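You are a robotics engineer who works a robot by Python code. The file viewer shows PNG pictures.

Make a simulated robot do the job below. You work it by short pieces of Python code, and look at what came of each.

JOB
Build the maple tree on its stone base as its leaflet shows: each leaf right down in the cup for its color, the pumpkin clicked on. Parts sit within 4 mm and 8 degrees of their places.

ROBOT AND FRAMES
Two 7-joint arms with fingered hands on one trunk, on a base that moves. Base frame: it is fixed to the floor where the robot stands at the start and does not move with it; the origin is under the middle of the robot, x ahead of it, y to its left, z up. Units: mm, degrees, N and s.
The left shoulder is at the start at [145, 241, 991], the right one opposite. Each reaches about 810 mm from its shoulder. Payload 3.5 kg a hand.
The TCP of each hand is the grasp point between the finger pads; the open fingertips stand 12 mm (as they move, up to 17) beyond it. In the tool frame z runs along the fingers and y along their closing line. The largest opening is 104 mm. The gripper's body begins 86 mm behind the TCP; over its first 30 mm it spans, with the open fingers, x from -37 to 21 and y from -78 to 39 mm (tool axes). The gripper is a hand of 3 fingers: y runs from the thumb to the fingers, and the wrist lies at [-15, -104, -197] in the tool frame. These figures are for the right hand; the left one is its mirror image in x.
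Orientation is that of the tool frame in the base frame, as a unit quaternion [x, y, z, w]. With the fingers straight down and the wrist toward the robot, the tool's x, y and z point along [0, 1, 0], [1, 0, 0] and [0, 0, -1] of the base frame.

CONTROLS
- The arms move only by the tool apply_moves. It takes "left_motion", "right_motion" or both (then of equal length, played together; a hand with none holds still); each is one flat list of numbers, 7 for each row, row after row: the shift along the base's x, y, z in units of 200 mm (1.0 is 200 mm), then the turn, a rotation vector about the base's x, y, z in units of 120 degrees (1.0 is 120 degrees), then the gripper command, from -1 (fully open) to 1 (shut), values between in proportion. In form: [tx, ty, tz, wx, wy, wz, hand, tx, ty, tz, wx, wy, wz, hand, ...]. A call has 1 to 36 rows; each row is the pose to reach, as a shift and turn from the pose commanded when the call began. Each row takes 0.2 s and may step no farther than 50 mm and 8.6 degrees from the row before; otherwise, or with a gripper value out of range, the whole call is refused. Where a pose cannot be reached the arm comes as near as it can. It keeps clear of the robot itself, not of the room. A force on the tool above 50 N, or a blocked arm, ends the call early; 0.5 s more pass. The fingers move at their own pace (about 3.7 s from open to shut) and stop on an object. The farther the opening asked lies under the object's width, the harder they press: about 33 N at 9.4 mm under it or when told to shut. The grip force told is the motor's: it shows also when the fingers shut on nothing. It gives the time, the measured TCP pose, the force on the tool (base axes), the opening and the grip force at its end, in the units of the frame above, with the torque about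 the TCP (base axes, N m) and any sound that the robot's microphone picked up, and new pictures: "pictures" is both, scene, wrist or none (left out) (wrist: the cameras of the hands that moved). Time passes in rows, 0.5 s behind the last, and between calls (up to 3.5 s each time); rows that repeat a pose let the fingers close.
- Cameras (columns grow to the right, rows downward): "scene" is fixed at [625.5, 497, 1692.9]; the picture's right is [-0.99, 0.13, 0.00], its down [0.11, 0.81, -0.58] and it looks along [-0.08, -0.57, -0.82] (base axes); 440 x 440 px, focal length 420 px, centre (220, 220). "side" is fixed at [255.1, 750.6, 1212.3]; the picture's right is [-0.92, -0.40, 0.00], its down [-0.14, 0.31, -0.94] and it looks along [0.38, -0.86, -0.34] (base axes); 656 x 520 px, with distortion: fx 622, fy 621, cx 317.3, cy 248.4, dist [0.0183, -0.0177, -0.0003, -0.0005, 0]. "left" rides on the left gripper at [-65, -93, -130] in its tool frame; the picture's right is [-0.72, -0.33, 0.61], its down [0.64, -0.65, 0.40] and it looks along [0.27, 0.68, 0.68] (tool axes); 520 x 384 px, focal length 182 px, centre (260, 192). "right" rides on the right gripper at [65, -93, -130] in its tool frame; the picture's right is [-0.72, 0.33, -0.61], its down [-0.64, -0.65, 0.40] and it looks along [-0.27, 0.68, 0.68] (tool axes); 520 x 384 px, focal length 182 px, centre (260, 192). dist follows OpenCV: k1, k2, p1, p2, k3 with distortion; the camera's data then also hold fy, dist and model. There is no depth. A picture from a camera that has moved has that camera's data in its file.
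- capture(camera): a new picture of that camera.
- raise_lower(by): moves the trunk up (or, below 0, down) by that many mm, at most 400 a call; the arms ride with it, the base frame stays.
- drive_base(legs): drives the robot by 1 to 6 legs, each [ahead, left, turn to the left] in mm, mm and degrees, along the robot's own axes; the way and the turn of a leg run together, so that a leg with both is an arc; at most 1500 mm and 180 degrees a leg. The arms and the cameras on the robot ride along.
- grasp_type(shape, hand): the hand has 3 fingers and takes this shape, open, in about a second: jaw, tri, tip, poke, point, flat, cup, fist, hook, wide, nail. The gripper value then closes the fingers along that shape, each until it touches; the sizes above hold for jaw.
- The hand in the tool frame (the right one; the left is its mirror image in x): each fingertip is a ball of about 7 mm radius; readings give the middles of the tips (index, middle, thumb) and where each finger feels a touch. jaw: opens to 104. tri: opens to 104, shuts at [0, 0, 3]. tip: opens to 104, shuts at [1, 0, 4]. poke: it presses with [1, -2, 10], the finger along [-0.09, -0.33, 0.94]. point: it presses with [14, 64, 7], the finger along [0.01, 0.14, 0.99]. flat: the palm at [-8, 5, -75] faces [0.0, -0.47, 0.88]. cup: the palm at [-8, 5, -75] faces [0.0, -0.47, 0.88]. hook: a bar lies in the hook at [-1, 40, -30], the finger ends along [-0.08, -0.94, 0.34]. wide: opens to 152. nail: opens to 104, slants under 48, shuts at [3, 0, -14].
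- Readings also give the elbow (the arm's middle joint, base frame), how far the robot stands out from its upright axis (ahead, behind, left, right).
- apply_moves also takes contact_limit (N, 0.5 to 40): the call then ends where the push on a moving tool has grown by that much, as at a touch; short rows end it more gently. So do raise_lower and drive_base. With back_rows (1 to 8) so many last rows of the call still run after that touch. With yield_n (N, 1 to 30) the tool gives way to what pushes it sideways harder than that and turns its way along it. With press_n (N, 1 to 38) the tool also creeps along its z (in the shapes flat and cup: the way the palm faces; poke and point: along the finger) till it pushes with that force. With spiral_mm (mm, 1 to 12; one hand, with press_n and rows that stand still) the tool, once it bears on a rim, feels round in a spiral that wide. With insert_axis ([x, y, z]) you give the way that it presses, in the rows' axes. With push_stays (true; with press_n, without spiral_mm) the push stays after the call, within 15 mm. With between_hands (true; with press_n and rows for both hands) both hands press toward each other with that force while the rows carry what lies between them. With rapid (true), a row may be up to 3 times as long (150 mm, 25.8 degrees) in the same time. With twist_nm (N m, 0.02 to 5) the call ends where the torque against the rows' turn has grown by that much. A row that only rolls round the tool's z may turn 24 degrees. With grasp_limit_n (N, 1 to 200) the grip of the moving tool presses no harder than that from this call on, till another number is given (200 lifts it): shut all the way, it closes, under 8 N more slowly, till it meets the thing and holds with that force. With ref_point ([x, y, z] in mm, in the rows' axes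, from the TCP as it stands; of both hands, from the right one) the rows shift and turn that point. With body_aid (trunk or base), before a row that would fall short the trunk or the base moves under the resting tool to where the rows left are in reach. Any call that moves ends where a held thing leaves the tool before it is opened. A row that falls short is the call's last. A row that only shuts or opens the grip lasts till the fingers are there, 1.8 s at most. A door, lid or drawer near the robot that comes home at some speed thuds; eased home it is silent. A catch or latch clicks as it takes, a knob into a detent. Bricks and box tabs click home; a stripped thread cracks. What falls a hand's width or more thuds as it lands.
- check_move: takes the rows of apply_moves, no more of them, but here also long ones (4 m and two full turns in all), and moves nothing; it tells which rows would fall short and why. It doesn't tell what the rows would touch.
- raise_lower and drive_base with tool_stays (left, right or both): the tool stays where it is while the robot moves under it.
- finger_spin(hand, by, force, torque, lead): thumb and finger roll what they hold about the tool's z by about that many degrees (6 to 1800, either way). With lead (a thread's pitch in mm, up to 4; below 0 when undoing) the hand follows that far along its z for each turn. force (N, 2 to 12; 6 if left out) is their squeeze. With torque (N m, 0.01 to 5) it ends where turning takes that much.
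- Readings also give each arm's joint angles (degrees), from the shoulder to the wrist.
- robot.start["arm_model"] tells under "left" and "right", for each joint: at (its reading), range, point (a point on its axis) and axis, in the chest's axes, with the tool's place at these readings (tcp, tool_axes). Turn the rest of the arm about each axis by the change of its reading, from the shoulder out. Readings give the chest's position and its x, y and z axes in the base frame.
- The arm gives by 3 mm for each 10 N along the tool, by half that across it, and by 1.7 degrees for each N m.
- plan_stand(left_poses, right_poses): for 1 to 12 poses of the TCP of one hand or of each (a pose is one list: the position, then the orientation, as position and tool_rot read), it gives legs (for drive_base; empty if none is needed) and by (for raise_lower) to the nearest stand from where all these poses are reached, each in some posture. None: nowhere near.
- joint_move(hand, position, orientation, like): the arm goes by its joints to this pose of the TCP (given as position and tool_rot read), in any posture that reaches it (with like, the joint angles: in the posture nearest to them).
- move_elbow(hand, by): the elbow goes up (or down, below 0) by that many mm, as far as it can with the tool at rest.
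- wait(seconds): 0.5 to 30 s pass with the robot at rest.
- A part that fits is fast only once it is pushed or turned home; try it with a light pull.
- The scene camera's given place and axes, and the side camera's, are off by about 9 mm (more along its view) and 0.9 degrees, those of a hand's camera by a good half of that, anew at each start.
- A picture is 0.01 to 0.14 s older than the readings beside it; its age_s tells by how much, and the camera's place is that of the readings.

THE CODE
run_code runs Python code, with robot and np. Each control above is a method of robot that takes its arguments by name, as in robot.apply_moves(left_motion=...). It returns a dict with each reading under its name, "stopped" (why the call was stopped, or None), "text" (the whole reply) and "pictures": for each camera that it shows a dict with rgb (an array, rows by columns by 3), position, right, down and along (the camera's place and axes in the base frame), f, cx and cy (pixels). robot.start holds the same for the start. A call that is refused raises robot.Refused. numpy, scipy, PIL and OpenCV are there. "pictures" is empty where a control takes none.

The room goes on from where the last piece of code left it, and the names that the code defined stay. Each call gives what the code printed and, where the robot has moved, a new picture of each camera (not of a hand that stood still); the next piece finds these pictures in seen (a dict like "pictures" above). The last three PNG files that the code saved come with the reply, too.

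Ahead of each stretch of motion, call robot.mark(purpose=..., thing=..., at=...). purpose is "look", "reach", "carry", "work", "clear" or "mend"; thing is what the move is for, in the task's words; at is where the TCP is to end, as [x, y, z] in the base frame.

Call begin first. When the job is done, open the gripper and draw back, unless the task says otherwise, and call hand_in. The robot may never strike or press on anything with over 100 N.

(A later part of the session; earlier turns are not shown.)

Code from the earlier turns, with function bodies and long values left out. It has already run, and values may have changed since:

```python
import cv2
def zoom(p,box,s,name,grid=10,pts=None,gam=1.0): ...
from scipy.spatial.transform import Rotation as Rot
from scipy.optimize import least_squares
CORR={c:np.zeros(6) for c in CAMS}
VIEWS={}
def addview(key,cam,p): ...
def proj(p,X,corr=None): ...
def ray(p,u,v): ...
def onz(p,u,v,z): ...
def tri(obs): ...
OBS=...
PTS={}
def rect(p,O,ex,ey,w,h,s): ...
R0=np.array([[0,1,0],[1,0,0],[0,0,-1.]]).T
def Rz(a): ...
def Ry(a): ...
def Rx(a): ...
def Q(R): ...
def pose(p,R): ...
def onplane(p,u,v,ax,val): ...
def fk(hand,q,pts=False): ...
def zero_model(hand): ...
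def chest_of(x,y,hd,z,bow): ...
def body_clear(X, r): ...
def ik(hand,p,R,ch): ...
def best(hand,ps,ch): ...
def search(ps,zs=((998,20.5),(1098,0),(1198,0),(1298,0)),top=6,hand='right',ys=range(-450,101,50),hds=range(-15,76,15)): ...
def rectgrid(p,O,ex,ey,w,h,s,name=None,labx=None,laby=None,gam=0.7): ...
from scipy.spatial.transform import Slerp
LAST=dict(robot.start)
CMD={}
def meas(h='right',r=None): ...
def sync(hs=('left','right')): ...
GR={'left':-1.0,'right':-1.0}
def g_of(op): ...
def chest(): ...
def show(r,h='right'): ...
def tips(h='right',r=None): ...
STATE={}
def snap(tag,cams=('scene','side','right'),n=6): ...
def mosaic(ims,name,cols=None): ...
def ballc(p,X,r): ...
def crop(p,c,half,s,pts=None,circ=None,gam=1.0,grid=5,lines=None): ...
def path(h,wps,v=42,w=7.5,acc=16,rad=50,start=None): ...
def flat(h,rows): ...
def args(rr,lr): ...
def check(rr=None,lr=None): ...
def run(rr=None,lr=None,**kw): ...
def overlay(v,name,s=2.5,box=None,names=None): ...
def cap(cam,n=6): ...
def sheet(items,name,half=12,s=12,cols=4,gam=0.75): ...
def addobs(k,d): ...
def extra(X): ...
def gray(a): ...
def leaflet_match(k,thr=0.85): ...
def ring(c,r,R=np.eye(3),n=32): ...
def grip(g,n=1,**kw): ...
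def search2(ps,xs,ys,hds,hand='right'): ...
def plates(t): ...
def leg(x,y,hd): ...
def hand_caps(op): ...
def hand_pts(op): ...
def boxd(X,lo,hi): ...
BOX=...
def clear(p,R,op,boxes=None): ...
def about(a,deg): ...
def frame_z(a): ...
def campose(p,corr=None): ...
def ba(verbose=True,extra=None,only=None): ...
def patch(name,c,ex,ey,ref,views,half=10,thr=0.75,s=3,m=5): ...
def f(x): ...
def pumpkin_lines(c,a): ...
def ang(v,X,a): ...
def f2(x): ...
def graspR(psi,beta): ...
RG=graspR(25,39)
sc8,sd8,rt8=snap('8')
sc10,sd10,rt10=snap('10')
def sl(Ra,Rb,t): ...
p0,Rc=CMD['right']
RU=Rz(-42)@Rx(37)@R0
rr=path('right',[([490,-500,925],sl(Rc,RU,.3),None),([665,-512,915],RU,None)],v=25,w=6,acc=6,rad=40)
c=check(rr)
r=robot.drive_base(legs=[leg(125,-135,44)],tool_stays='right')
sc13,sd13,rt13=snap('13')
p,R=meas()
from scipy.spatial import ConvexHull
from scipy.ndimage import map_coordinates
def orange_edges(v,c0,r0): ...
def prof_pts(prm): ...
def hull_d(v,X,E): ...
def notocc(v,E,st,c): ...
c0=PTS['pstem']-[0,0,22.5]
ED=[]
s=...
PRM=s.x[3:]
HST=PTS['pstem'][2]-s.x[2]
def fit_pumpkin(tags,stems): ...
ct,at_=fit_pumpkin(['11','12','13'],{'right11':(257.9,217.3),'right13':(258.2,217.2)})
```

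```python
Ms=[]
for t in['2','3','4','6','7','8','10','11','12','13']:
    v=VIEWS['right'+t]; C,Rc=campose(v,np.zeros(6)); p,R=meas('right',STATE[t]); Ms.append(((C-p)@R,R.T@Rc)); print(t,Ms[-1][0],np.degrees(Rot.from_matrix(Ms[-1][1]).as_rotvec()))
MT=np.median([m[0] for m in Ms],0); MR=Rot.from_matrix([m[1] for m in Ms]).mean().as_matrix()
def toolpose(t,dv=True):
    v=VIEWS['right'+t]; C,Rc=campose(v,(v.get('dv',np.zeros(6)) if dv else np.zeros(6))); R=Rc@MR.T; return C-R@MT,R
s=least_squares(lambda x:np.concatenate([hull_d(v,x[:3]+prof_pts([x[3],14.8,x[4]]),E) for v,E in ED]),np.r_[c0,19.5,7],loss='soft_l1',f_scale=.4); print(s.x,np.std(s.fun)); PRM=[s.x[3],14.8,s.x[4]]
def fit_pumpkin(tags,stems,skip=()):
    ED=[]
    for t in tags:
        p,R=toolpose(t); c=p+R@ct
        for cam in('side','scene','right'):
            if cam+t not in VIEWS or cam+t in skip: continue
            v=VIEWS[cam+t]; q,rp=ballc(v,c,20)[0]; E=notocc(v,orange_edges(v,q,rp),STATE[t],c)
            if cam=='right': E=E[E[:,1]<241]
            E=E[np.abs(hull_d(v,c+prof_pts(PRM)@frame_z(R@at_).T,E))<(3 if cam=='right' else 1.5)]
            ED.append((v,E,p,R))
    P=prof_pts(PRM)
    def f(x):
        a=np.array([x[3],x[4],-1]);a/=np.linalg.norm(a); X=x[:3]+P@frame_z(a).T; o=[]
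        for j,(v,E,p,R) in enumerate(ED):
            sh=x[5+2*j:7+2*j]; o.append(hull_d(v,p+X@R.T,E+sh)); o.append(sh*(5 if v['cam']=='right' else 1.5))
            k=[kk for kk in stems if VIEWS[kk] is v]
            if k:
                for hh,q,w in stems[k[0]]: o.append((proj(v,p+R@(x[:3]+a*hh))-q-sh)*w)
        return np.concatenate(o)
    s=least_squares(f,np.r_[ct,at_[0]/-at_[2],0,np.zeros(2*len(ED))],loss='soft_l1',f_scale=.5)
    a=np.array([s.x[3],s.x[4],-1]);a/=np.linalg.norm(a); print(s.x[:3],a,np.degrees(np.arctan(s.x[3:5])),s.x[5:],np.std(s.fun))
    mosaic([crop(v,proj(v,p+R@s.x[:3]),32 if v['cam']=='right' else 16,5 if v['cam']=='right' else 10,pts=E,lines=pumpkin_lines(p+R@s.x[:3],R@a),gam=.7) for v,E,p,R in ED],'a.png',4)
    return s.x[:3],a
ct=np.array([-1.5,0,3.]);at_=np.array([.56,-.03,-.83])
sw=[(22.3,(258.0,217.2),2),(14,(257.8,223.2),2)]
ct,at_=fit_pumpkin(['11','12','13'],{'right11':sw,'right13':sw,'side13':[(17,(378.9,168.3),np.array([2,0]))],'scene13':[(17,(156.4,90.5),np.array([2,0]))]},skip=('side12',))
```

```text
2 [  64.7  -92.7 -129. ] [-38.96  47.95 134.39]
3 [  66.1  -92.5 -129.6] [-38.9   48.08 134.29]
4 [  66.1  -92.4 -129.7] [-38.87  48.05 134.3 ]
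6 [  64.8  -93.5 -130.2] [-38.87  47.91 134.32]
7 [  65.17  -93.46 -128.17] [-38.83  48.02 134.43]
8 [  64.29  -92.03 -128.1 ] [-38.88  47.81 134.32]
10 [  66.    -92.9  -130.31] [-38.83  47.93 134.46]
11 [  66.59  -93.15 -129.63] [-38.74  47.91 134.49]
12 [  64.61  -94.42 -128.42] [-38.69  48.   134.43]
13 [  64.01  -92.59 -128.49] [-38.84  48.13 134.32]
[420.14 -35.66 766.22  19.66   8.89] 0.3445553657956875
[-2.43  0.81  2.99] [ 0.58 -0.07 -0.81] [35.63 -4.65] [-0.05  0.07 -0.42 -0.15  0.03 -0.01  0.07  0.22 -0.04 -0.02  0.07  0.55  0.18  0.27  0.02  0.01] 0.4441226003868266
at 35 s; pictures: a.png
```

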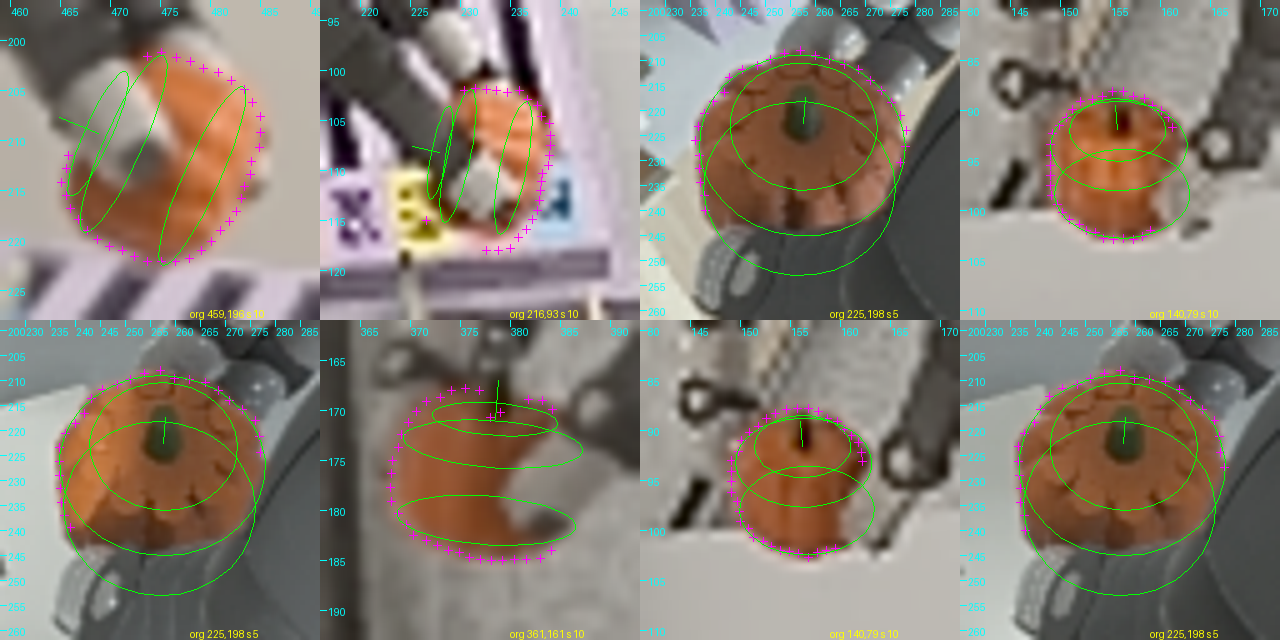

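```python
def g8(v): return cv2.cvtColor(v['rgb'],cv2.COLOR_RGB2GRAY)
def lk(k0,k1,pts,guess=None,win=15):
    a=cv2.createCLAHE(2,(6,6)).apply(g8(VIEWS[k0]));b=cv2.createCLAHE(2,(6,6)).apply(g8(VIEWS[k1]))
    p0=(np.array(pts)-.5).astype(np.float32); p1=p0.copy() if guess is None else (np.array(guess)-.5).astype(np.float32)
    q,st,e=cv2.calcOpticalFlowPyrLK(a,b,p0,p1,winSize=(win,win),maxLevel=1,flags=cv2.OPTFLOW_USE_INITIAL_FLOW); return q+.5,st.ravel()>0
Xs=[];Q0=[]
for poly,pl in(([(95,250),(225,160),(250,168),(100,285)],(0,531)),([(160,272),(235,208),(248,216),(168,292)],(0,475)),([(252,95),(276,88),(286,165),(266,172)],(2,791))):
    m=np.zeros((384,520),np.uint8); cv2.fillPoly(m,[np.array(poly)],255)
    for q in cv2.goodFeaturesToTrack(g8(rt8),20,.05,6,mask=m)[:,0]+.5: Q0.append(q);Xs.append(onplane(rt8,*q,*pl))
Xs=np.array(Xs); q1,ok=lk('right8','right10',Q0)
s=least_squares(lambda x:(proj(rt8,Xs[ok],CORR['right']+x)-q1[ok]).ravel(),np.zeros(6),loss='soft_l1',f_scale=.2)
print('seen',campose(rt8)[1]@s.x[:3],s.x[3:],np.std(s.fun))
print('cam ',rt10['position']-rt8['position']); print('tcp ',meas('right',STATE['10'])[0]-meas('right',STATE['8'])[0]); print('cmd ',RG@[.2,1.4,2])
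print(MT)
```

```text
seen [-1.37 -0.24 -2.8 ] [ 0.05 -0.03  0.04] 0.2206541462601538
cam  [ 0.5 -1.1 -2. ]
tcp  [-2.  -1.8 -3.1]
cmd  [-1.16 -0.49 -2.1 ]
[  64.98  -92.8  -129.3 ]
at 35 s; pictures: none, as the robot has not moved
```

```python
MT=np.array([65,-93,-129.7])
def fuse(t):
    v=VIEWS['right'+t]
    if 'raw' not in v:
        v['raw']=np.array(v['position']); R=campose(v,np.zeros(6))[1]@MR.T
        v['position']=(v['raw']+meas('right',STATE[t])[0]+R@MT)/2
STATE['0']={k:v for k,v in robot.start.items() if k!='pictures'}
for t in STATE:
    if 'right'+t in VIEWS: fuse(t)
def snap(tag,cams=('scene','side','right'),n=6):
    STATE[tag]={k:v for k,v in LAST.items() if k!='pictures'}; STATE[tag]['cmd']=CMD['right']
    o=[addview(c+tag,c,cap(c,n)) for c in cams]
    if 'right' in cams: fuse(tag)
    return o
import inspect
_pri=[.45,.45,.45,.07,.07,.07]
ba.__code__=ba.__code__.replace(co_consts=tuple(tuple(_pri) if c==(.3,.3,.3,.08,.08,.08) else c for c in ba.__code__.co_consts)); print(tuple(_pri) in ba.__code__.co_consts)
ba(True,extra,only=['slot','pegtop'])
ct,at_=fit_pumpkin(['11','12','13'],{'right11':sw,'right13':sw,'side13':[(17,(378.9,168.3),np.array([2,0]))],'scene13':[(17,(156.4,90.5),np.array([2,0]))]},skip=('side12',))
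def upright(R,a): return frame_z(R@a).T@R
def virt(p,R):
    Rc=R@MR; return dict(cam='right',position=np.array(p)+R@MT,right=Rc[:,0],down=Rc[:,1],along=Rc[:,2],f=182.2,cx=260.,cy=192.)
for yaw in(-40,-25,-10,10):
    RP=upright(Rz(yaw)@Rx(37)@R0,at_); pP=PTS['pegtop']+[0,0,1]-RP@ct
    print(yaw,clear(pP,RP,36),best('right',pose(pP,RP),chest()))
    for d in([-15,-15,45],[-25,-25,45],[-10,-35,40],[-30,-10,45]): print('    ',d,proj(virt(pP+d,RP),np.array([PTS['pegtop'],PTS['pegtop']-[0,0,14]])).ravel(),clear(pP+d,RP,36)[0])
```

```text
True
slot [ 738.68 -461.65  776.82] sd [0.7  0.68 0.69] {}
pegtop [ 698.69 -506.45  790.69] sd [1.04 1.82 1.31] {}
pstem [420.47 -36.2  788.35] sd [0.49 0.53 0.64] {'side0': (-0.1, 1.0)}
lfBL [694.24 203.55 754.4 ] sd [0.72 0.77 0.74] {'right2': (0.9, 0.2)}
n2far [ 471.88 -469.17  843.28] sd [0.97 1.13 1.21] {'scene6': (-0.1, -0.9)}
scene [ 9.17 -2.34  9.18  0.04 -0.03 -0.01] [1.18 1.02 1.16 0.06 0.07 0.08]
side [-3.86  0.56  4.47  0.27  0.33  0.41] [0.7  0.71 1.07 0.05 0.05 0.07]
left [10.09  1.18 -4.25  0.58 -0.02  0.08] [0.88 0.87 0.68 0.09 0.1  0.07]
right [ 2.19 -1.38 -5.67  0.04 -0.52  0.41] [0.49 0.56 0.54 0.09 0.08 0.06]
{'right6': [-0.22, -0.12, -0.16, 0.04, -0.05, 0.02], 'right7': [0.31, 0.2, -0.02, -0.02, 0.02, -0.01], 'right12': [-0.11, 0.36, -0.19, -0.06, -0.02, -0.01], 'right13': [0.14, -0.14, 0.13, 0.02, 0.03, 0.0]}
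[-2.29  0.44  2.75] [ 0.58 -0.07 -0.81] [35.75 -4.8 ] [ 0.17 -0.07 -0.26 -0.02  0.01 -0.02  0.05  0.06 -0.03 -0.02  0.13  0.32  0.25  0.12  0.01  0.02] 0.396135322916038
-40 [(-2.0, 'stone', 3), (24.4, 'table', 3), (31.4, 'step3', 8)] (np.float64(45.856828216209095), array([   9.71,  101.14,  -86.91,   93.49,  -55.4 ,  -37.95, -121.85]), array([ 485.26, -506.53, 1224.23]))
     [-15, -15, 45] [239.87 242.7  240.31 247.72] (40.6, 'step3', 7)
     [-25, -25, 45] [229.55 237.99 230.46 243.15] (39.9, 'step3', 7)
     [-10, -35, 40] [223.85 250.17 225.1  255.11] (45.3, 'stone', 3)
     [-30, -10, 45] [240.29 230.85 240.7  236.18] (25.7, 'step3', 7)
-25 [(-2.0, 'stone', 3), (24.4, 'table', 3), (41.6, 'step3', 8)] (np.float64(48.00253531493276), array([   5.31,   99.  ,  -85.59,   83.02,  -82.58,  -40.35, -104.9 ]), array([ 487.79, -505.72, 1212.82]))
     [-15, -15, 45] [242.57 239.1  242.89 244.22] (43.1, 'stone', 3)
     [-25, -25, 45] [234.19 232.26 234.87 237.56] (44.5, 'stone', 3)
     [-10, -35, 40] [225.31 242.3  226.46 247.48] (43.2, 'stone', 3)
     [-30, -10, 45] [246.1  227.92 246.25 233.3 ] (29.5, 'step3', 7)
-10 [(-2.0, 'stone', 3), (24.4, 'table', 3), (50.7, 'step2', 7)] (np.float64(44.866009150092495), array([ -14.  ,   95.56,  -69.09,   69.87, -103.68,  -48.37,  -92.08]), array([ 493.94, -501.47, 1192.6 ]))
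     [-15, -15, 45] [246.08 236.31 246.23 241.5 ] (43.0, 'stone', 3)
     [-25, -25, 45] [239.99 227.88 240.41 233.28] (43.5, 'stone', 3)
     [-10, -35, 40] [228.7  235.27 229.66 240.63] (41.1, 'stone', 3)
     [-30, -10, 45] [252.41 226.42 252.28 231.83] (36.2, 'step3', 7)
10 [(-2.0, 'stone', 3), (24.4, 'table', 3), (58.8, 'step2', 7)] (np.float64(21.109954656923044), array([-26.85,  55.02,  40.82,  46.11, 118.34, -66.08, -40.06]), array([ 401.68, -516.25, 1052.02]))
     [-15, -15, 45] [251.58 234.07 251.49 239.3 ] (43.0, 'stone', 3)
     [-25, -25, 45] [248.93 224.42 248.95 229.88] (43.0, 'stone', 3)
     [-10, -35, 40] [235.6  227.77 236.22 233.31] (38.8, 'stone', 3)
     [-30, -10, 45] [261.   226.73 260.5  232.12] (42.9, 'step3', 6)
at 35 s; pictures: a.png
```

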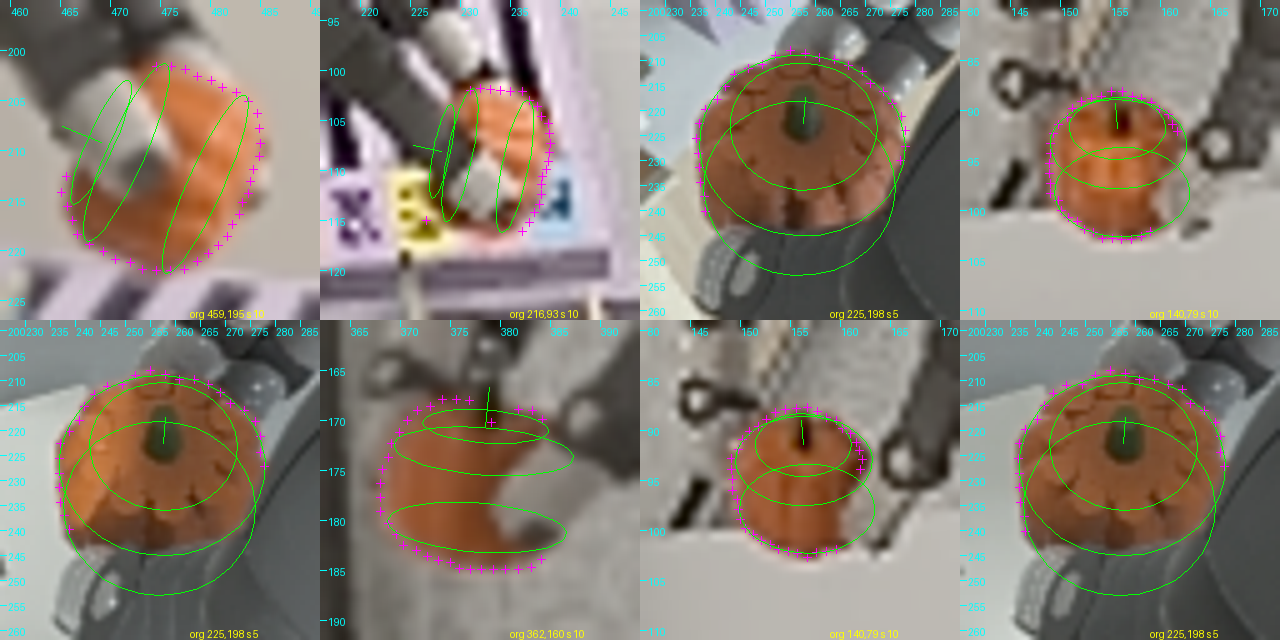

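```python
BOX['stone']=([678,-538,752],[800,-385,776.8])
RP=upright(Rz(-40)@Rx(37)@R0,at_); pP=PTS['pegtop']+[0,0,1]-RP@ct
rr=path('right',[(pP+[-22,-27,45],RP,None)],v=25,acc=8); c=check(rr)
robot.mark(purpose='carry',thing='pumpkin',at=[float(x) for x in pP])
r=run(rr)
sc14,sd14,rt14=snap('14')
sheet([('right14',n) for n in['b++','b-+','slot','pegtop','b+-']]+[('right14',PTS['b+-']+PTS['b-+']-PTS['b++'])],'a.png',half=20,s=10,cols=3,gam=1)
p,R=toolpose('14')
mosaic([crop(v,proj(v,p+R@ct-[0,0,10]),h,s,lines=L,gam=.7) for L in(pumpkin_lines(p+R@ct,R@at_),None) for v,h,s in((rt14,32,7),(sd14,20,11),(sc14,20,11))],'b.png',3)
```

```text
rows 7 every row is in reach
right fingertips at the last pose, as now bent (base frame): [[700.0, -544.0, 839.0], [692.0, -555.0, 829.0], [659.0, -516.0, 840.0]]
t 36.2 stopped None 
  right [ 678.4 -535.1  841.6] rot [ 35.42  -9.   -39.71] F [0.6, 1.0, -0.4] M [0.02, 0.0, 0.01] open 33.6 grip 6.3
  q [95.1, 129.3, -129.5, 98.0, 16.4, -6.2, 127.2] elbow [314.5, -568.3, 1187.1] tips [[6.0, 24.1, 3.4], [-11.3, 25.1, 4.8], [0.0, -26.1, 2.8]]
   right_touch : [[4.8, 19.2, 3.1], [-9.9, 19.0, 6.2], [0.3, -19.7, 1.8]]
   right joints allow a turn about the tool's z of : [150.0, -100.0]
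  err right [ 1.7  -1.97  1.32]
at 36 s; pictures: scene, right, side, a.png, b.png
```

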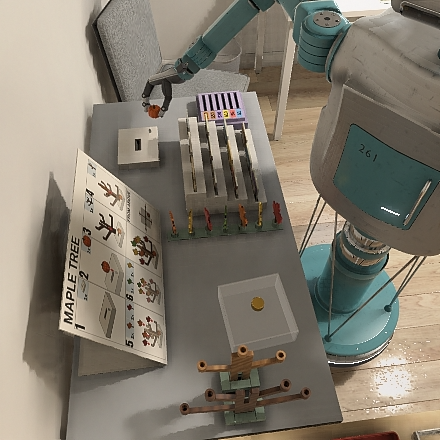

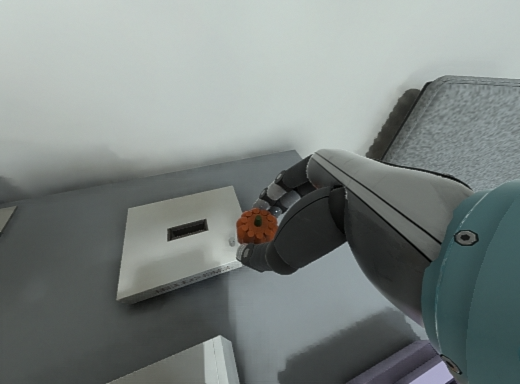

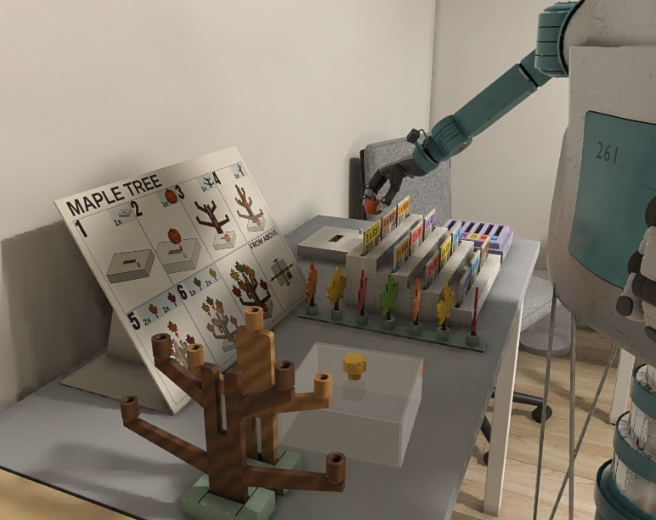

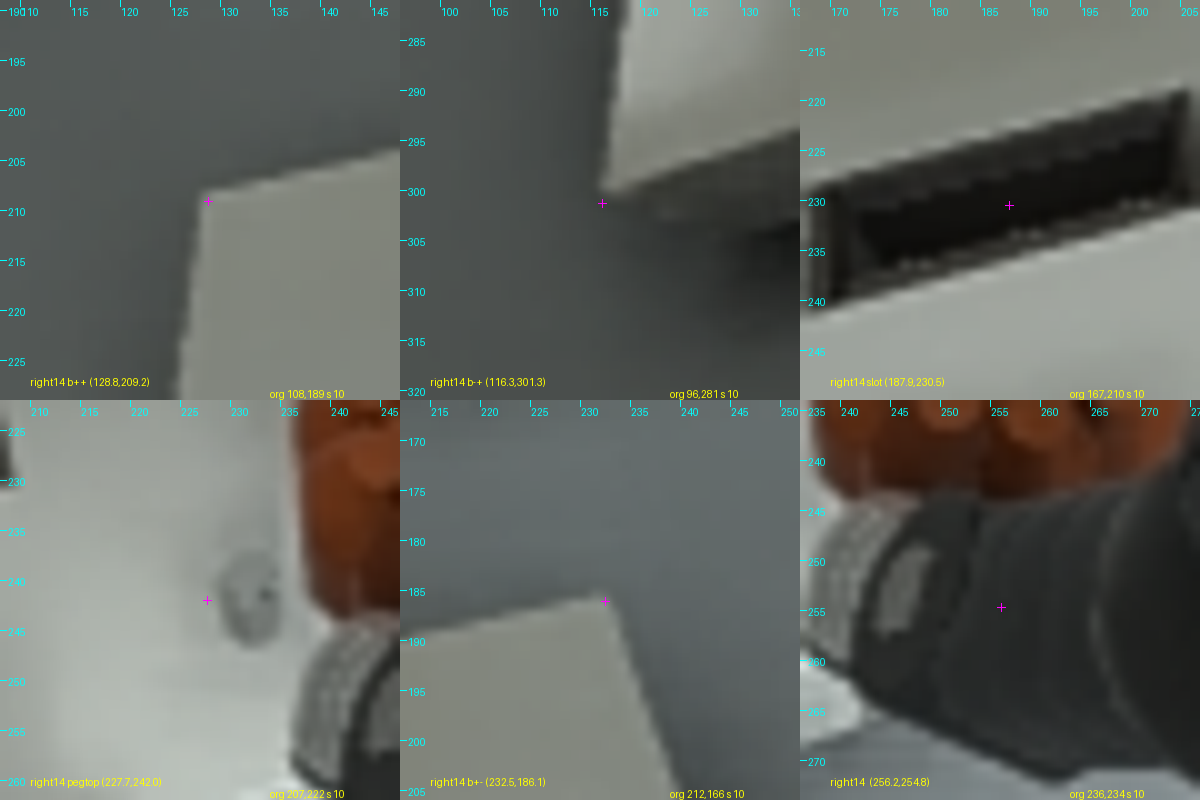

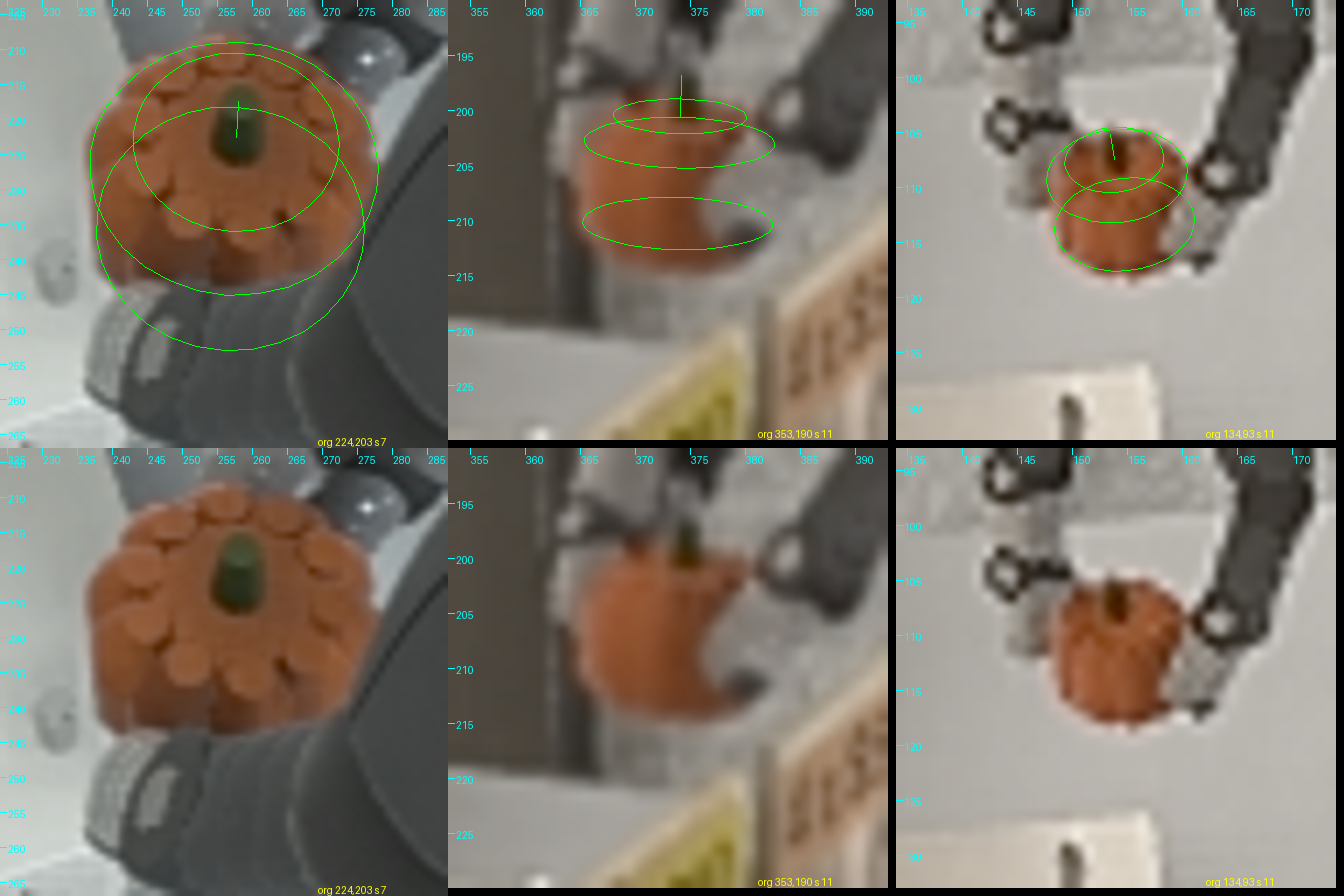

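```python
addobs('right14',{'b++':(128.0,208.2),'b-+':(115.9,300.3),'b+-':(232.3,185.2),'pegtop':(231.9,239.8),'pegfoot':(232.1,243.9),'s++':(167.5,228.3),'s+-':(205.8,218.6),'s--':(207.9,230.5),'s-+':(167.3,242)})
addobs('right12',{'s++':(194,249),'s+-':(223.8,239.7),'s--':(226.2,249.3),'s-+':(195.2,259.6)})
addobs('right13',{'s++':(193.1,248.9),'s+-':(223.2,239.7),'s--':(225.6,249.2),'s-+':(194.3,259.4)})
OBS['pegfoot']['scene0']=(150.1,132.4); OBS['pegfoot']['side0']=(360.4,233.3)
def extra(X):
    e=[(X[a][2]-X[b][2])/0.3 for a,b in[('b++','b+-'),('b++','b-+'),('L+','L-'),('Du+','Du-'),('Dl+','Dl-')]]
    zb=(X['b+-'][2]+X['b-+'][2])/2
    e+=[(X[n][2]-zb)/.15 for n in('slot','pegfoot','s++','s+-','s--','s-+','b--') if n in X]
    e+=list((X['pegfoot']-X['pegtop'])[:2]/.2)
    e+=list((X['slot']-(X['b+-']+X['b-+'])/2)[:2]/.3)+list((X['slot']-(X['s++']+X['s+-']+X['s--']+X['s-+'])/4)[:2]/.2)
    return e
ba(True,extra,only=['slot','pegtop','pegfoot','b++','b+-','b-+','s++','s+-','s--','s-+'])
ct,at_=fit_pumpkin(['11','13','14'],{'right11':sw,'right13':sw,'right14':sw,'side13':[(17,(378.9,168.3),np.array([2,0]))],'scene13':[(17,(156.4,90.5),np.array([2,0]))],'side14':[(17,(374.6,199),np.array([2,0]))],'scene14':[(17,(153.9,107),np.array([2,0]))]},skip=('side12',))
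p,R=toolpose('14'); print(p,CMD['right'][0],R@at_,p+R@(ct-14.5*at_))
```

```text
b++ [ 799.94 -387.56  777.34] sd [0.71 0.65 0.6 ] {}
b+- [ 798.08 -537.65  777.34] sd [0.79 0.72 0.63] {}
b-+ [ 679.73 -385.66  777.26] sd [0.56 0.59 0.62] {}
slot [ 738.78 -461.66  777.29] sd [0.59 0.55 0.6 ] {}
pegtop [ 700.21 -511.53  788.32] sd [0.62 0.64 0.91] {'right0': (1.2, 0.4)}
pstem [420.55 -36.43 788.09] sd [0.48 0.51 0.63] {'side0': (-0.1, 1.0)}
lfBL [694.49 203.33 754.22] sd [0.71 0.75 0.73] {'right2': (0.9, 0.2)}
pegfoot [ 700.23 -511.51  777.31] sd [0.62 0.64 0.61] {}
s++ [ 748.95 -437.12  777.3 ] sd [0.7  0.62 0.61] {}
s+- [ 747.92 -487.12  777.3 ] sd [0.72 0.63 0.61] {}
s-- [ 728.81 -486.39  777.3 ] sd [0.67 0.61 0.61] {}
s-+ [ 729.42 -436.1   777.3 ] sd [0.66 0.61 0.61] {}
scene [ 9.46 -1.99  9.14  0.07 -0.05  0.02] [1.16 1.   1.14 0.06 0.07 0.07]
side [-3.97  0.62  4.42  0.27  0.34  0.42] [0.69 0.69 1.06 0.04 0.04 0.07]
left [10.2   1.06 -4.28  0.58 -0.03  0.08] [0.87 0.86 0.68 0.09 0.1  0.07]
right [ 2.12 -1.15 -5.55  0.04 -0.5   0.42] [0.49 0.54 0.52 0.09 0.08 0.06]
{'right7': [0.34, 0.09, -0.01, -0.01, 0.03, -0.01], 'right12': [-0.18, 0.26, -0.2, -0.04, -0.03, -0.01], 'right13': [-0.05, -0.34, 0.16, 0.05, 0.0, 0.01], 'right14': [0.05, 0.46, 0.01, -0.05, 0.02, -0.02]}
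[-2.27  0.28  2.74] [ 0.58 -0.07 -0.81] [35.52 -5.06] [ 0.09 -0.08 -0.22  0.06  0.   -0.04 -0.    0.28  0.21  0.28  0.01  0.    0.07 -0.08  0.08 -0.09 -0.01  0.02] 0.38277316902568964
[ 677.4  -534.29  840.49] [ 676.7  -533.13  840.28] [-0.01  0.    1.  ] [ 677.35 -534.56  822.44]
at 36 s; pictures: a.png
```

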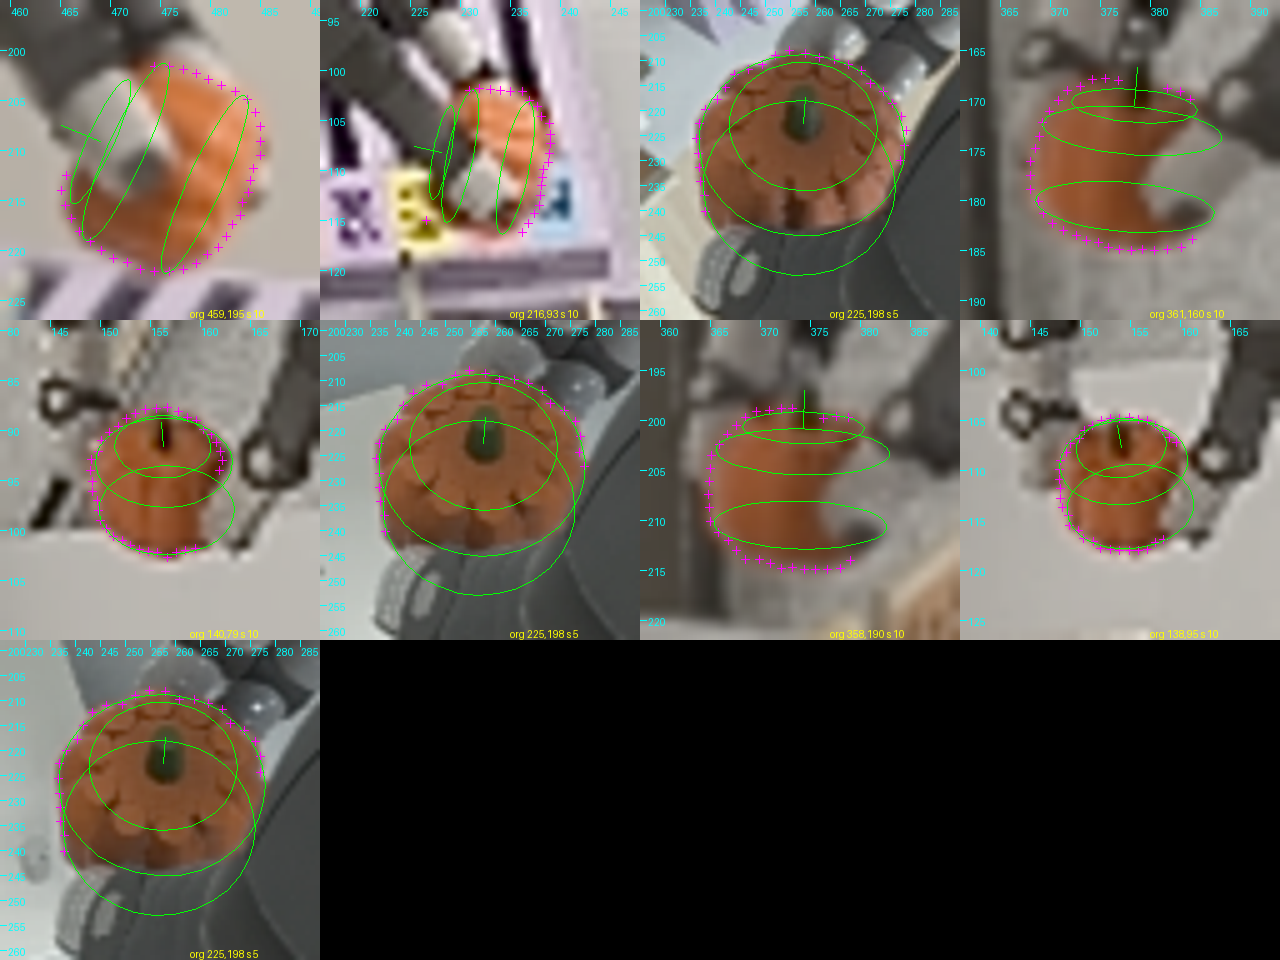

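```python
def hand_mask(v,Q_,st):
    p,R=meas('right',st); P,Rr,I=hand_pts(st['right_opening']+3); keep=np.ones(len(Q_),bool)
    for x,r_,i in zip(p+P@R.T,Rr,I):
        if i<9:
            q,rp=ballc(v,x,r_)[0]; keep&=np.linalg.norm(Q_-q,axis=1)>rp+4
    poly=np.array([(300,145),(330,143),(470,175),(520,175),(520,384),(430,384),(415,320),(335,255),(300,200)],np.float32)
    return keep&np.array([cv2.pointPolygonTest(poly,(float(q[0]),float(q[1])),False)<0 for q in Q_])
def edge_pts(v,A,B,n=20,rng=3,thr=5,mask=None):
    g=v['rgb'].astype(np.float32); X=np.linspace(A,B,n+4)[2:-2]; q=proj(v,X); d=proj(v,X+(np.array(B)-A)*.01)-q; d/=np.linalg.norm(d,axis=1)[:,None]; N=np.c_[-d[:,1],d[:,0]]; out=[]
    ok=(q[:,0]>5)&(q[:,1]>5)&(q[:,0]<g.shape[1]-5)&(q[:,1]<g.shape[0]-5)
    if mask is not None: ok&=mask(q)
    s=np.arange(-rng-1,rng+1.01,.1)
    for x,qq,nn,dd in zip(X[ok],q[ok],N[ok],d[ok]):
        z=np.mean([[map_coordinates(g[...,c],[qq[1]+s*nn[1]+k*dd[1]-.5,qq[0]+s*nn[0]+k*dd[0]-.5],order=1) for c in range(3)] for k in(-1,0,1)],0)
        gr=np.linalg.norm([np.convolve(zz,np.r_[np.ones(10),0,-np.ones(10)],'valid')/10 for zz in z],axis=0)/1.73; i=gr.argmax()
        if gr[i]>thr and 0<i<len(gr)-1: out.append((x,qq+s[i+10]*nn,nn))
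    return out
def base_edges(slot=True):
    b=[PTS['b++'],PTS['b+-'],PTS['b+-']+PTS['b-+']-PTS['b++'],PTS['b-+']]; s=[PTS[n] for n in('s++','s+-','s--','s-+')]
    return [(b[i],b[(i+1)%4],24) for i in range(4)]+([(s[i],s[(i+1)%4],10 if i%2==0 else 4) for i in range(4)] if slot else [])
def localize(t,edges,excl=None):
    v=VIEWS['right'+t]; v['dv']=np.zeros(6)
    m=lambda q:hand_mask(v,q,STATE[t])&(excl(q) if excl else True)
    E=sum([edge_pts(v,a,b,n,mask=m) for a,b,n in edges],[]); X,q,N=[np.array(z) for z in zip(*E)]
    s=least_squares(lambda x:np.r_[((proj(v,X,CORR['right']+x)-q)*N).sum(1)/.6,x/np.array([.6,.6,.6,.04,.04,.04])],np.zeros(6),loss='cauchy',f_scale=1.5)
    v['dv']=s.x; print('loc',t,len(E),s.x,'med res',np.median(np.abs(s.fun[:-6])).round(2)*.6); return toolpose(t)
nopump=lambda q:np.linalg.norm(q-(257,230),axis=1)>27
p,R=localize('14',base_edges(),nopump); print(p)
pegv=(onz(rt14,231.9,239.8,PTS['pegtop'][2])+onz(rt14,232.1,243.9,PTS['pegfoot'][2]))/2; pegv[2]=PTS['pegtop'][2]; print('peg in this view',pegv)
d=pegv+[0,0,4]-(p+R@(ct-14.5*at_)); p0,Rc=CMD['right']
r=run(path('right',[(p0+d+[0,0,8],Rc,None),(p0+d,Rc,None)],v=18,acc=7,rad=8))
sc15,sd15,rt15=snap('15'); p,R=localize('15',base_edges(),nopump); print(p,p-CMD['right'][0],'bottom-peg',p+R@(ct-14.5*at_)-pegv,R@at_)
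mosaic([crop(v,proj(v,p+R@ct-[0,0,10]),h,s,lines=L,gam=.7) for L in(pumpkin_lines(p+R@ct,R@at_)+[[pegv,pegv-[0,0,11]]],None) for v,h,s in((rt15,32,7),(sd15,20,11),(sc15,20,11))],'b.png',3)
```

```text
loc 14 106 [-0.28  0.71  0.28 -0.01 -0.   -0.01] med res 0.084
[ 677.64 -533.97  840.18]
peg in this view [ 700.3  -511.34  788.32]
t 37.7 stopped None 
  right [ 700.5 -510.8  809.6] rot [ 35.42  -9.   -39.71] F [0.8, 0.0, 0.2] M [0.04, 0.03, -0.01] open 33.6 grip 5.6
  q [106.1, 125.8, -137.3, 94.9, 14.6, -10.4, 126.5] elbow [330.3, -565.9, 1151.4] tips [[6.0, 24.1, 3.4], [-11.3, 25.1, 4.8], [0.0, -26.1, 2.8]]
   right_touch : [[3.5, 18.5, 3.1], [-10.6, 18.8, 6.2], [0.3, -20.4, 2.2]]
   right joints allow a turn about the tool's z of : [140.0, -90.0]
  err right [ 1.1  -0.58 -0.88]
loc 15 95 [-0.85 -0.41 -0.26  0.01 -0.01  0.01] med res 0.10200000000000001
[ 700.55 -509.96  810.25] [ 1.15  0.27 -0.23] bottom-peg [0.2  1.09 3.88] [-0.01  0.    1.  ]
at 38 s; pictures: scene, right, side, b.png
```

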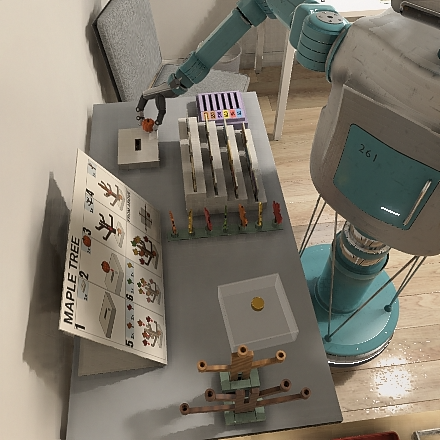

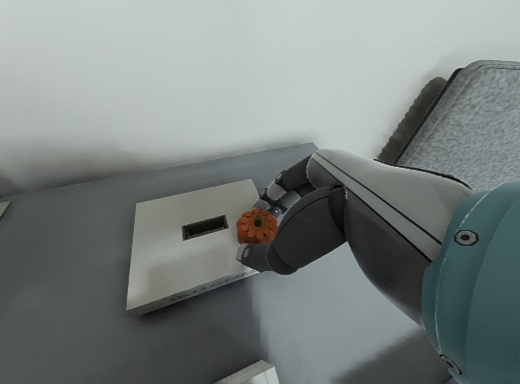

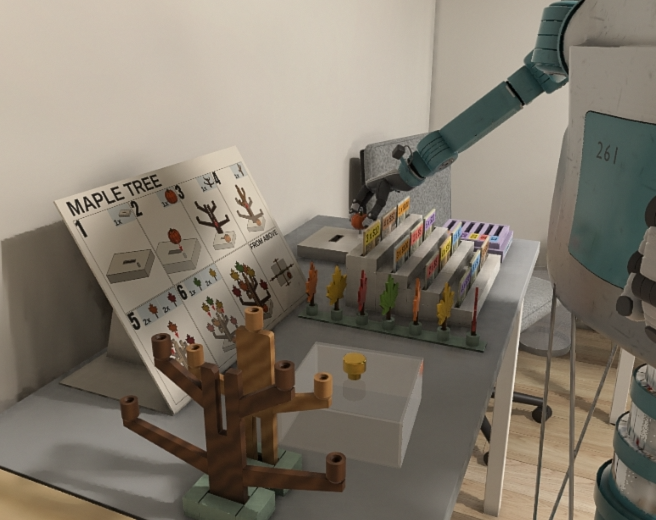

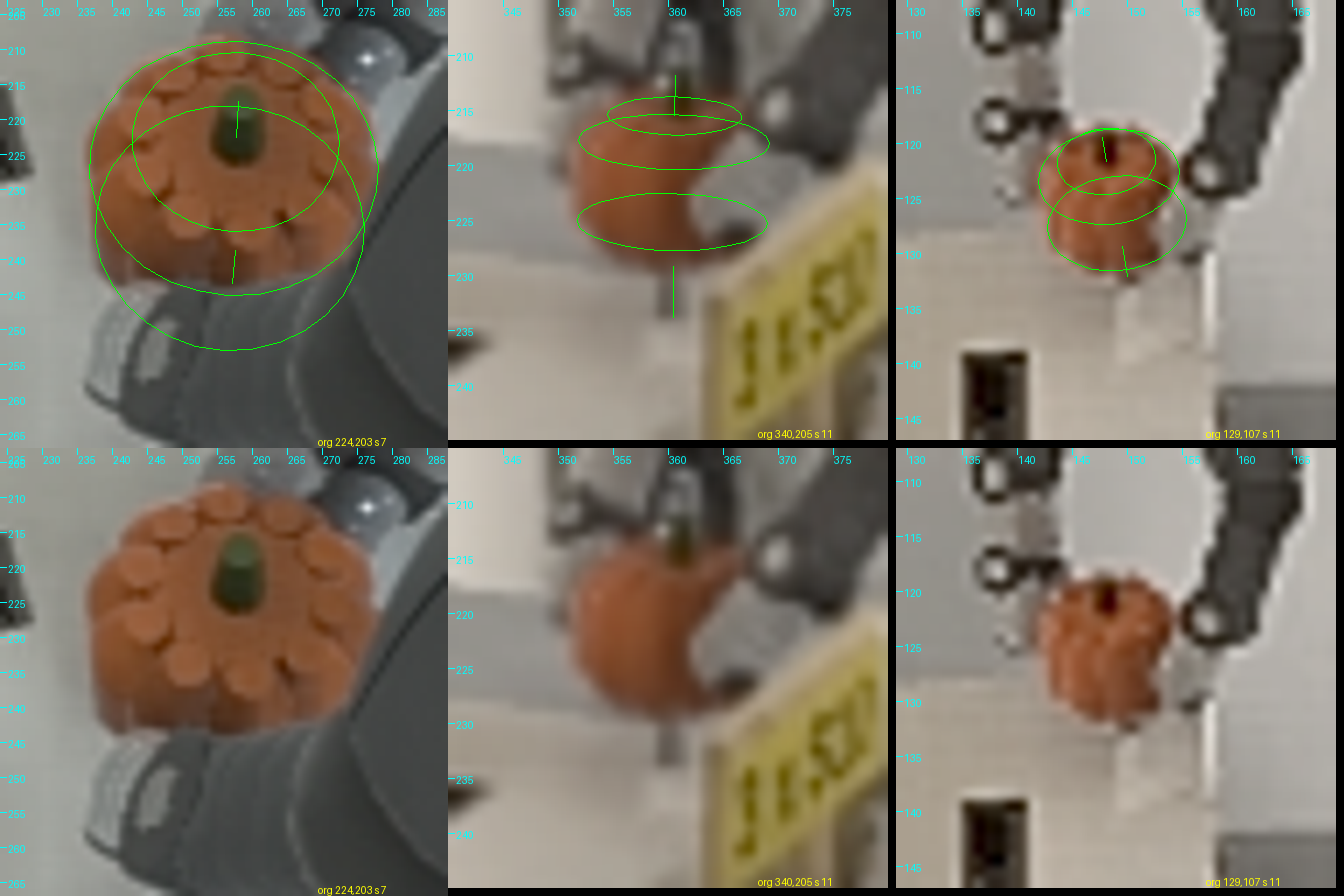

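```python
robot.mark(purpose='work',thing='pumpkin',at=[700.3,-511,795.5])
p0,Rc=CMD['right']; d=np.array([-.1,-1.0,0])
rows=[(p0+d+[0,0,-z],Rc,1.0) for z in(1.5,3,4.5,6,7.5,9,10.5,12,13.5,15)]
r=run(rows,contact_limit=3.5)
sc16,sd16,rt16=snap('16'); p,R=localize('16',base_edges(),nopump); print(p,'bottom-peg',p+R@(ct-14.5*at_)-pegv,R@at_)
mosaic([crop(v,proj(v,p+R@ct-[0,0,10]),h,s,lines=L,gam=.7) for L in(pumpkin_lines(p+R@ct,R@at_)+[[pegv,pegv-[0,0,11]]],None) for v,h,s in((rt16,32,7),(sd16,20,11),(sc16,20,11))],'b.png',3)
```

```text
t 40.5 stopped stopped in row 10 (right hand): the force on the tool changed by as much as was asked; the commanded pose now lies on the row's line, as far along as the tool got 
  right [ 700.1 -511.9  798.4] rot [ 35.32  -9.08 -39.87] F [0.7, -0.3, 0.5] M [0.0, 0.01, -0.02] open 34.5 grip 5.9
  q [109.9, 126.0, -140.5, 92.6, 13.7, -9.7, 125.9] elbow [337.5, -564.3, 1139.2] tips [[6.0, 24.1, 3.4], [-11.7, 24.2, 4.6], [0.0, -26.1, 2.8]]
   right_touch : [[3.9, 19.2, 3.1], [-11.6, 20.0, 8.1], [-0.4, -19.7, 1.8]]
   right joints allow a turn about the tool's z of : [130.0, -90.0]
   stopped in row 10 (right hand) : the force on the tool changed by as much as was asked; the commanded pose now lies on the row's line, as far along as the tool got
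  err right [ 0.8  -0.68  2.92]
loc 16 98 [-0.31  0.09  0.03  0.   -0.   -0.  ] med res 0.11399999999999999
[ 700.6  -511.69  797.35] bottom-peg [ 0.27 -0.63 -9.02] [-0.01  0.    1.  ]
at 41 s; pictures: scene, right, side, b.png
```

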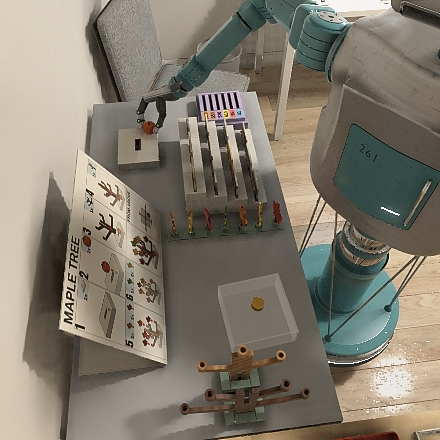

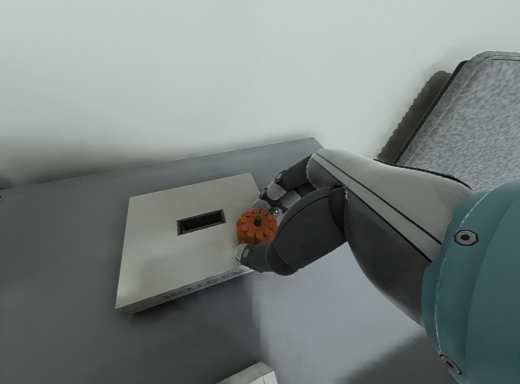

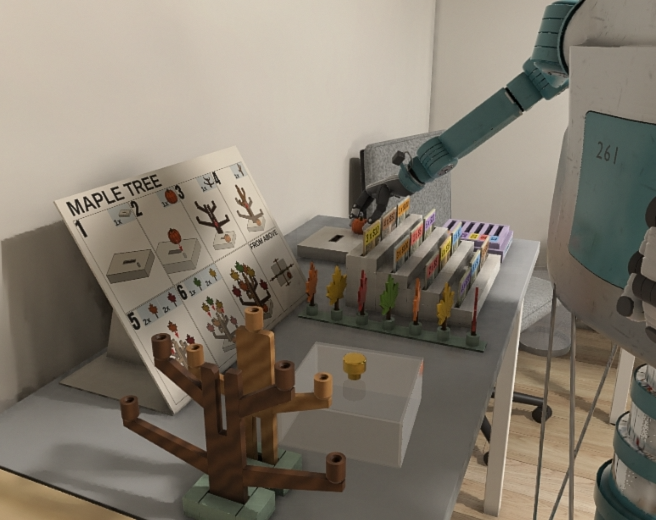

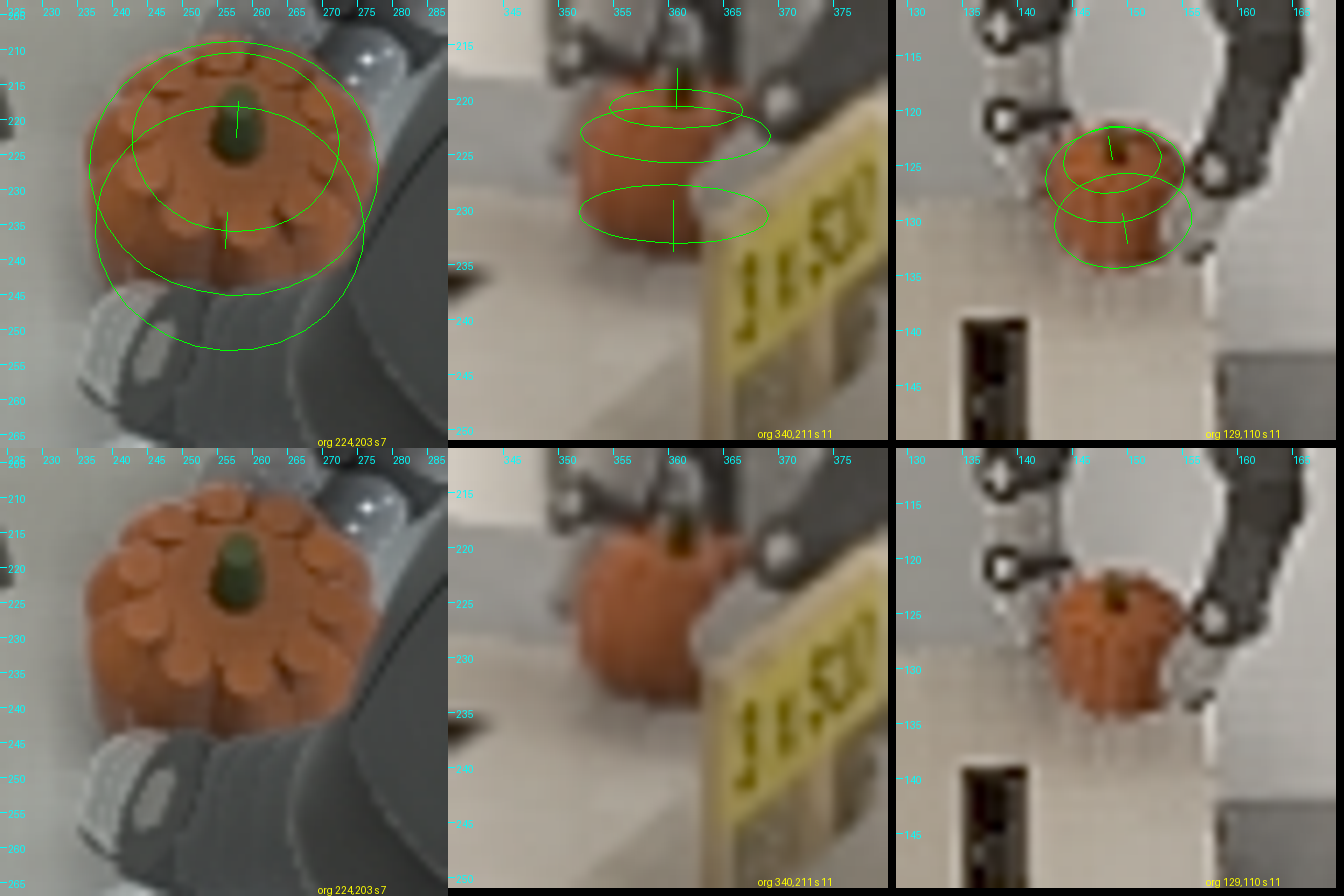

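```python
cP=np.array([700.3,-511.4,777.3+2+14.5])
RV=Rz(-20)@R0; pV=cP+[0,0,2]-RV@np.array([-1.3,0,3.5])
p0,Rc=CMD['right']; g=g_of(50)
rows=[(p0,Rc,g)]; GR['right']=g
rows+=path('right',[(pV,RV,g)],w=7)
print(min(clear(a[0],a[1],50)[0] for a in rows[2:]),clear(pV,RV,50)); c=check(rows)
if 'every row is in reach' in c['text']:
    robot.mark(purpose='mend',thing='pumpkin',at=[float(x) for x in pV])
    r=run(rows)
    sc17,sd17,rt17=snap('17'); p,R=localize('17',base_edges(),nopump); print(p,'pumpkin in tool',(cP-p)@R)
    mosaic([crop(v,proj(v,cP),h,s,lines=L,gam=.7) for L in(pumpkin_lines(cP,[0,0,1]),None) for v,h,s in((rt17,32,7),(sd17,20,11),(sc17,20,11))],'b.png',3)
```

```text
(3.5, 'stone', 3) [(11.0, 'stone', 0), (35.8, 'table', 0), (35.9, 'step3', 8)]
rows 10 every row is in reach
right fingertips at the last pose, as now bent (base frame): [[725.0, -513.0, 794.0], [719.0, -529.0, 794.0], [676.0, -501.0, 795.0]]
t 43.8 stopped None 
  right [ 700.  -510.5  797.8] rot [  0.    -0.33 -20.04] F [0.0, -0.3, 0.5] M [0.0, -0.01, -0.01] open 49.9 grip 0.1
  q [75.1, 108.2, -118.4, 99.4, 22.9, -29.0, 104.5] elbow [424.8, -544.5, 1209.8] tips [[5.9, 31.8, 4.4], [-10.7, 32.3, 4.2], [-0.8, -32.6, 3.2]]
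   right joints allow a turn about the tool's z of : [150.0, -110.0]
  err right [-0.74 -0.32 -1.5 ]
loc 17 91 [ 0.14  0.03  0.58 -0.    0.01  0.  ] med res 0.09
[ 700.52 -510.68  797.4 ] pumpkin in tool [-0.75  0.02  3.6 ]
at 44 s; pictures: scene, right, side, b.png
```

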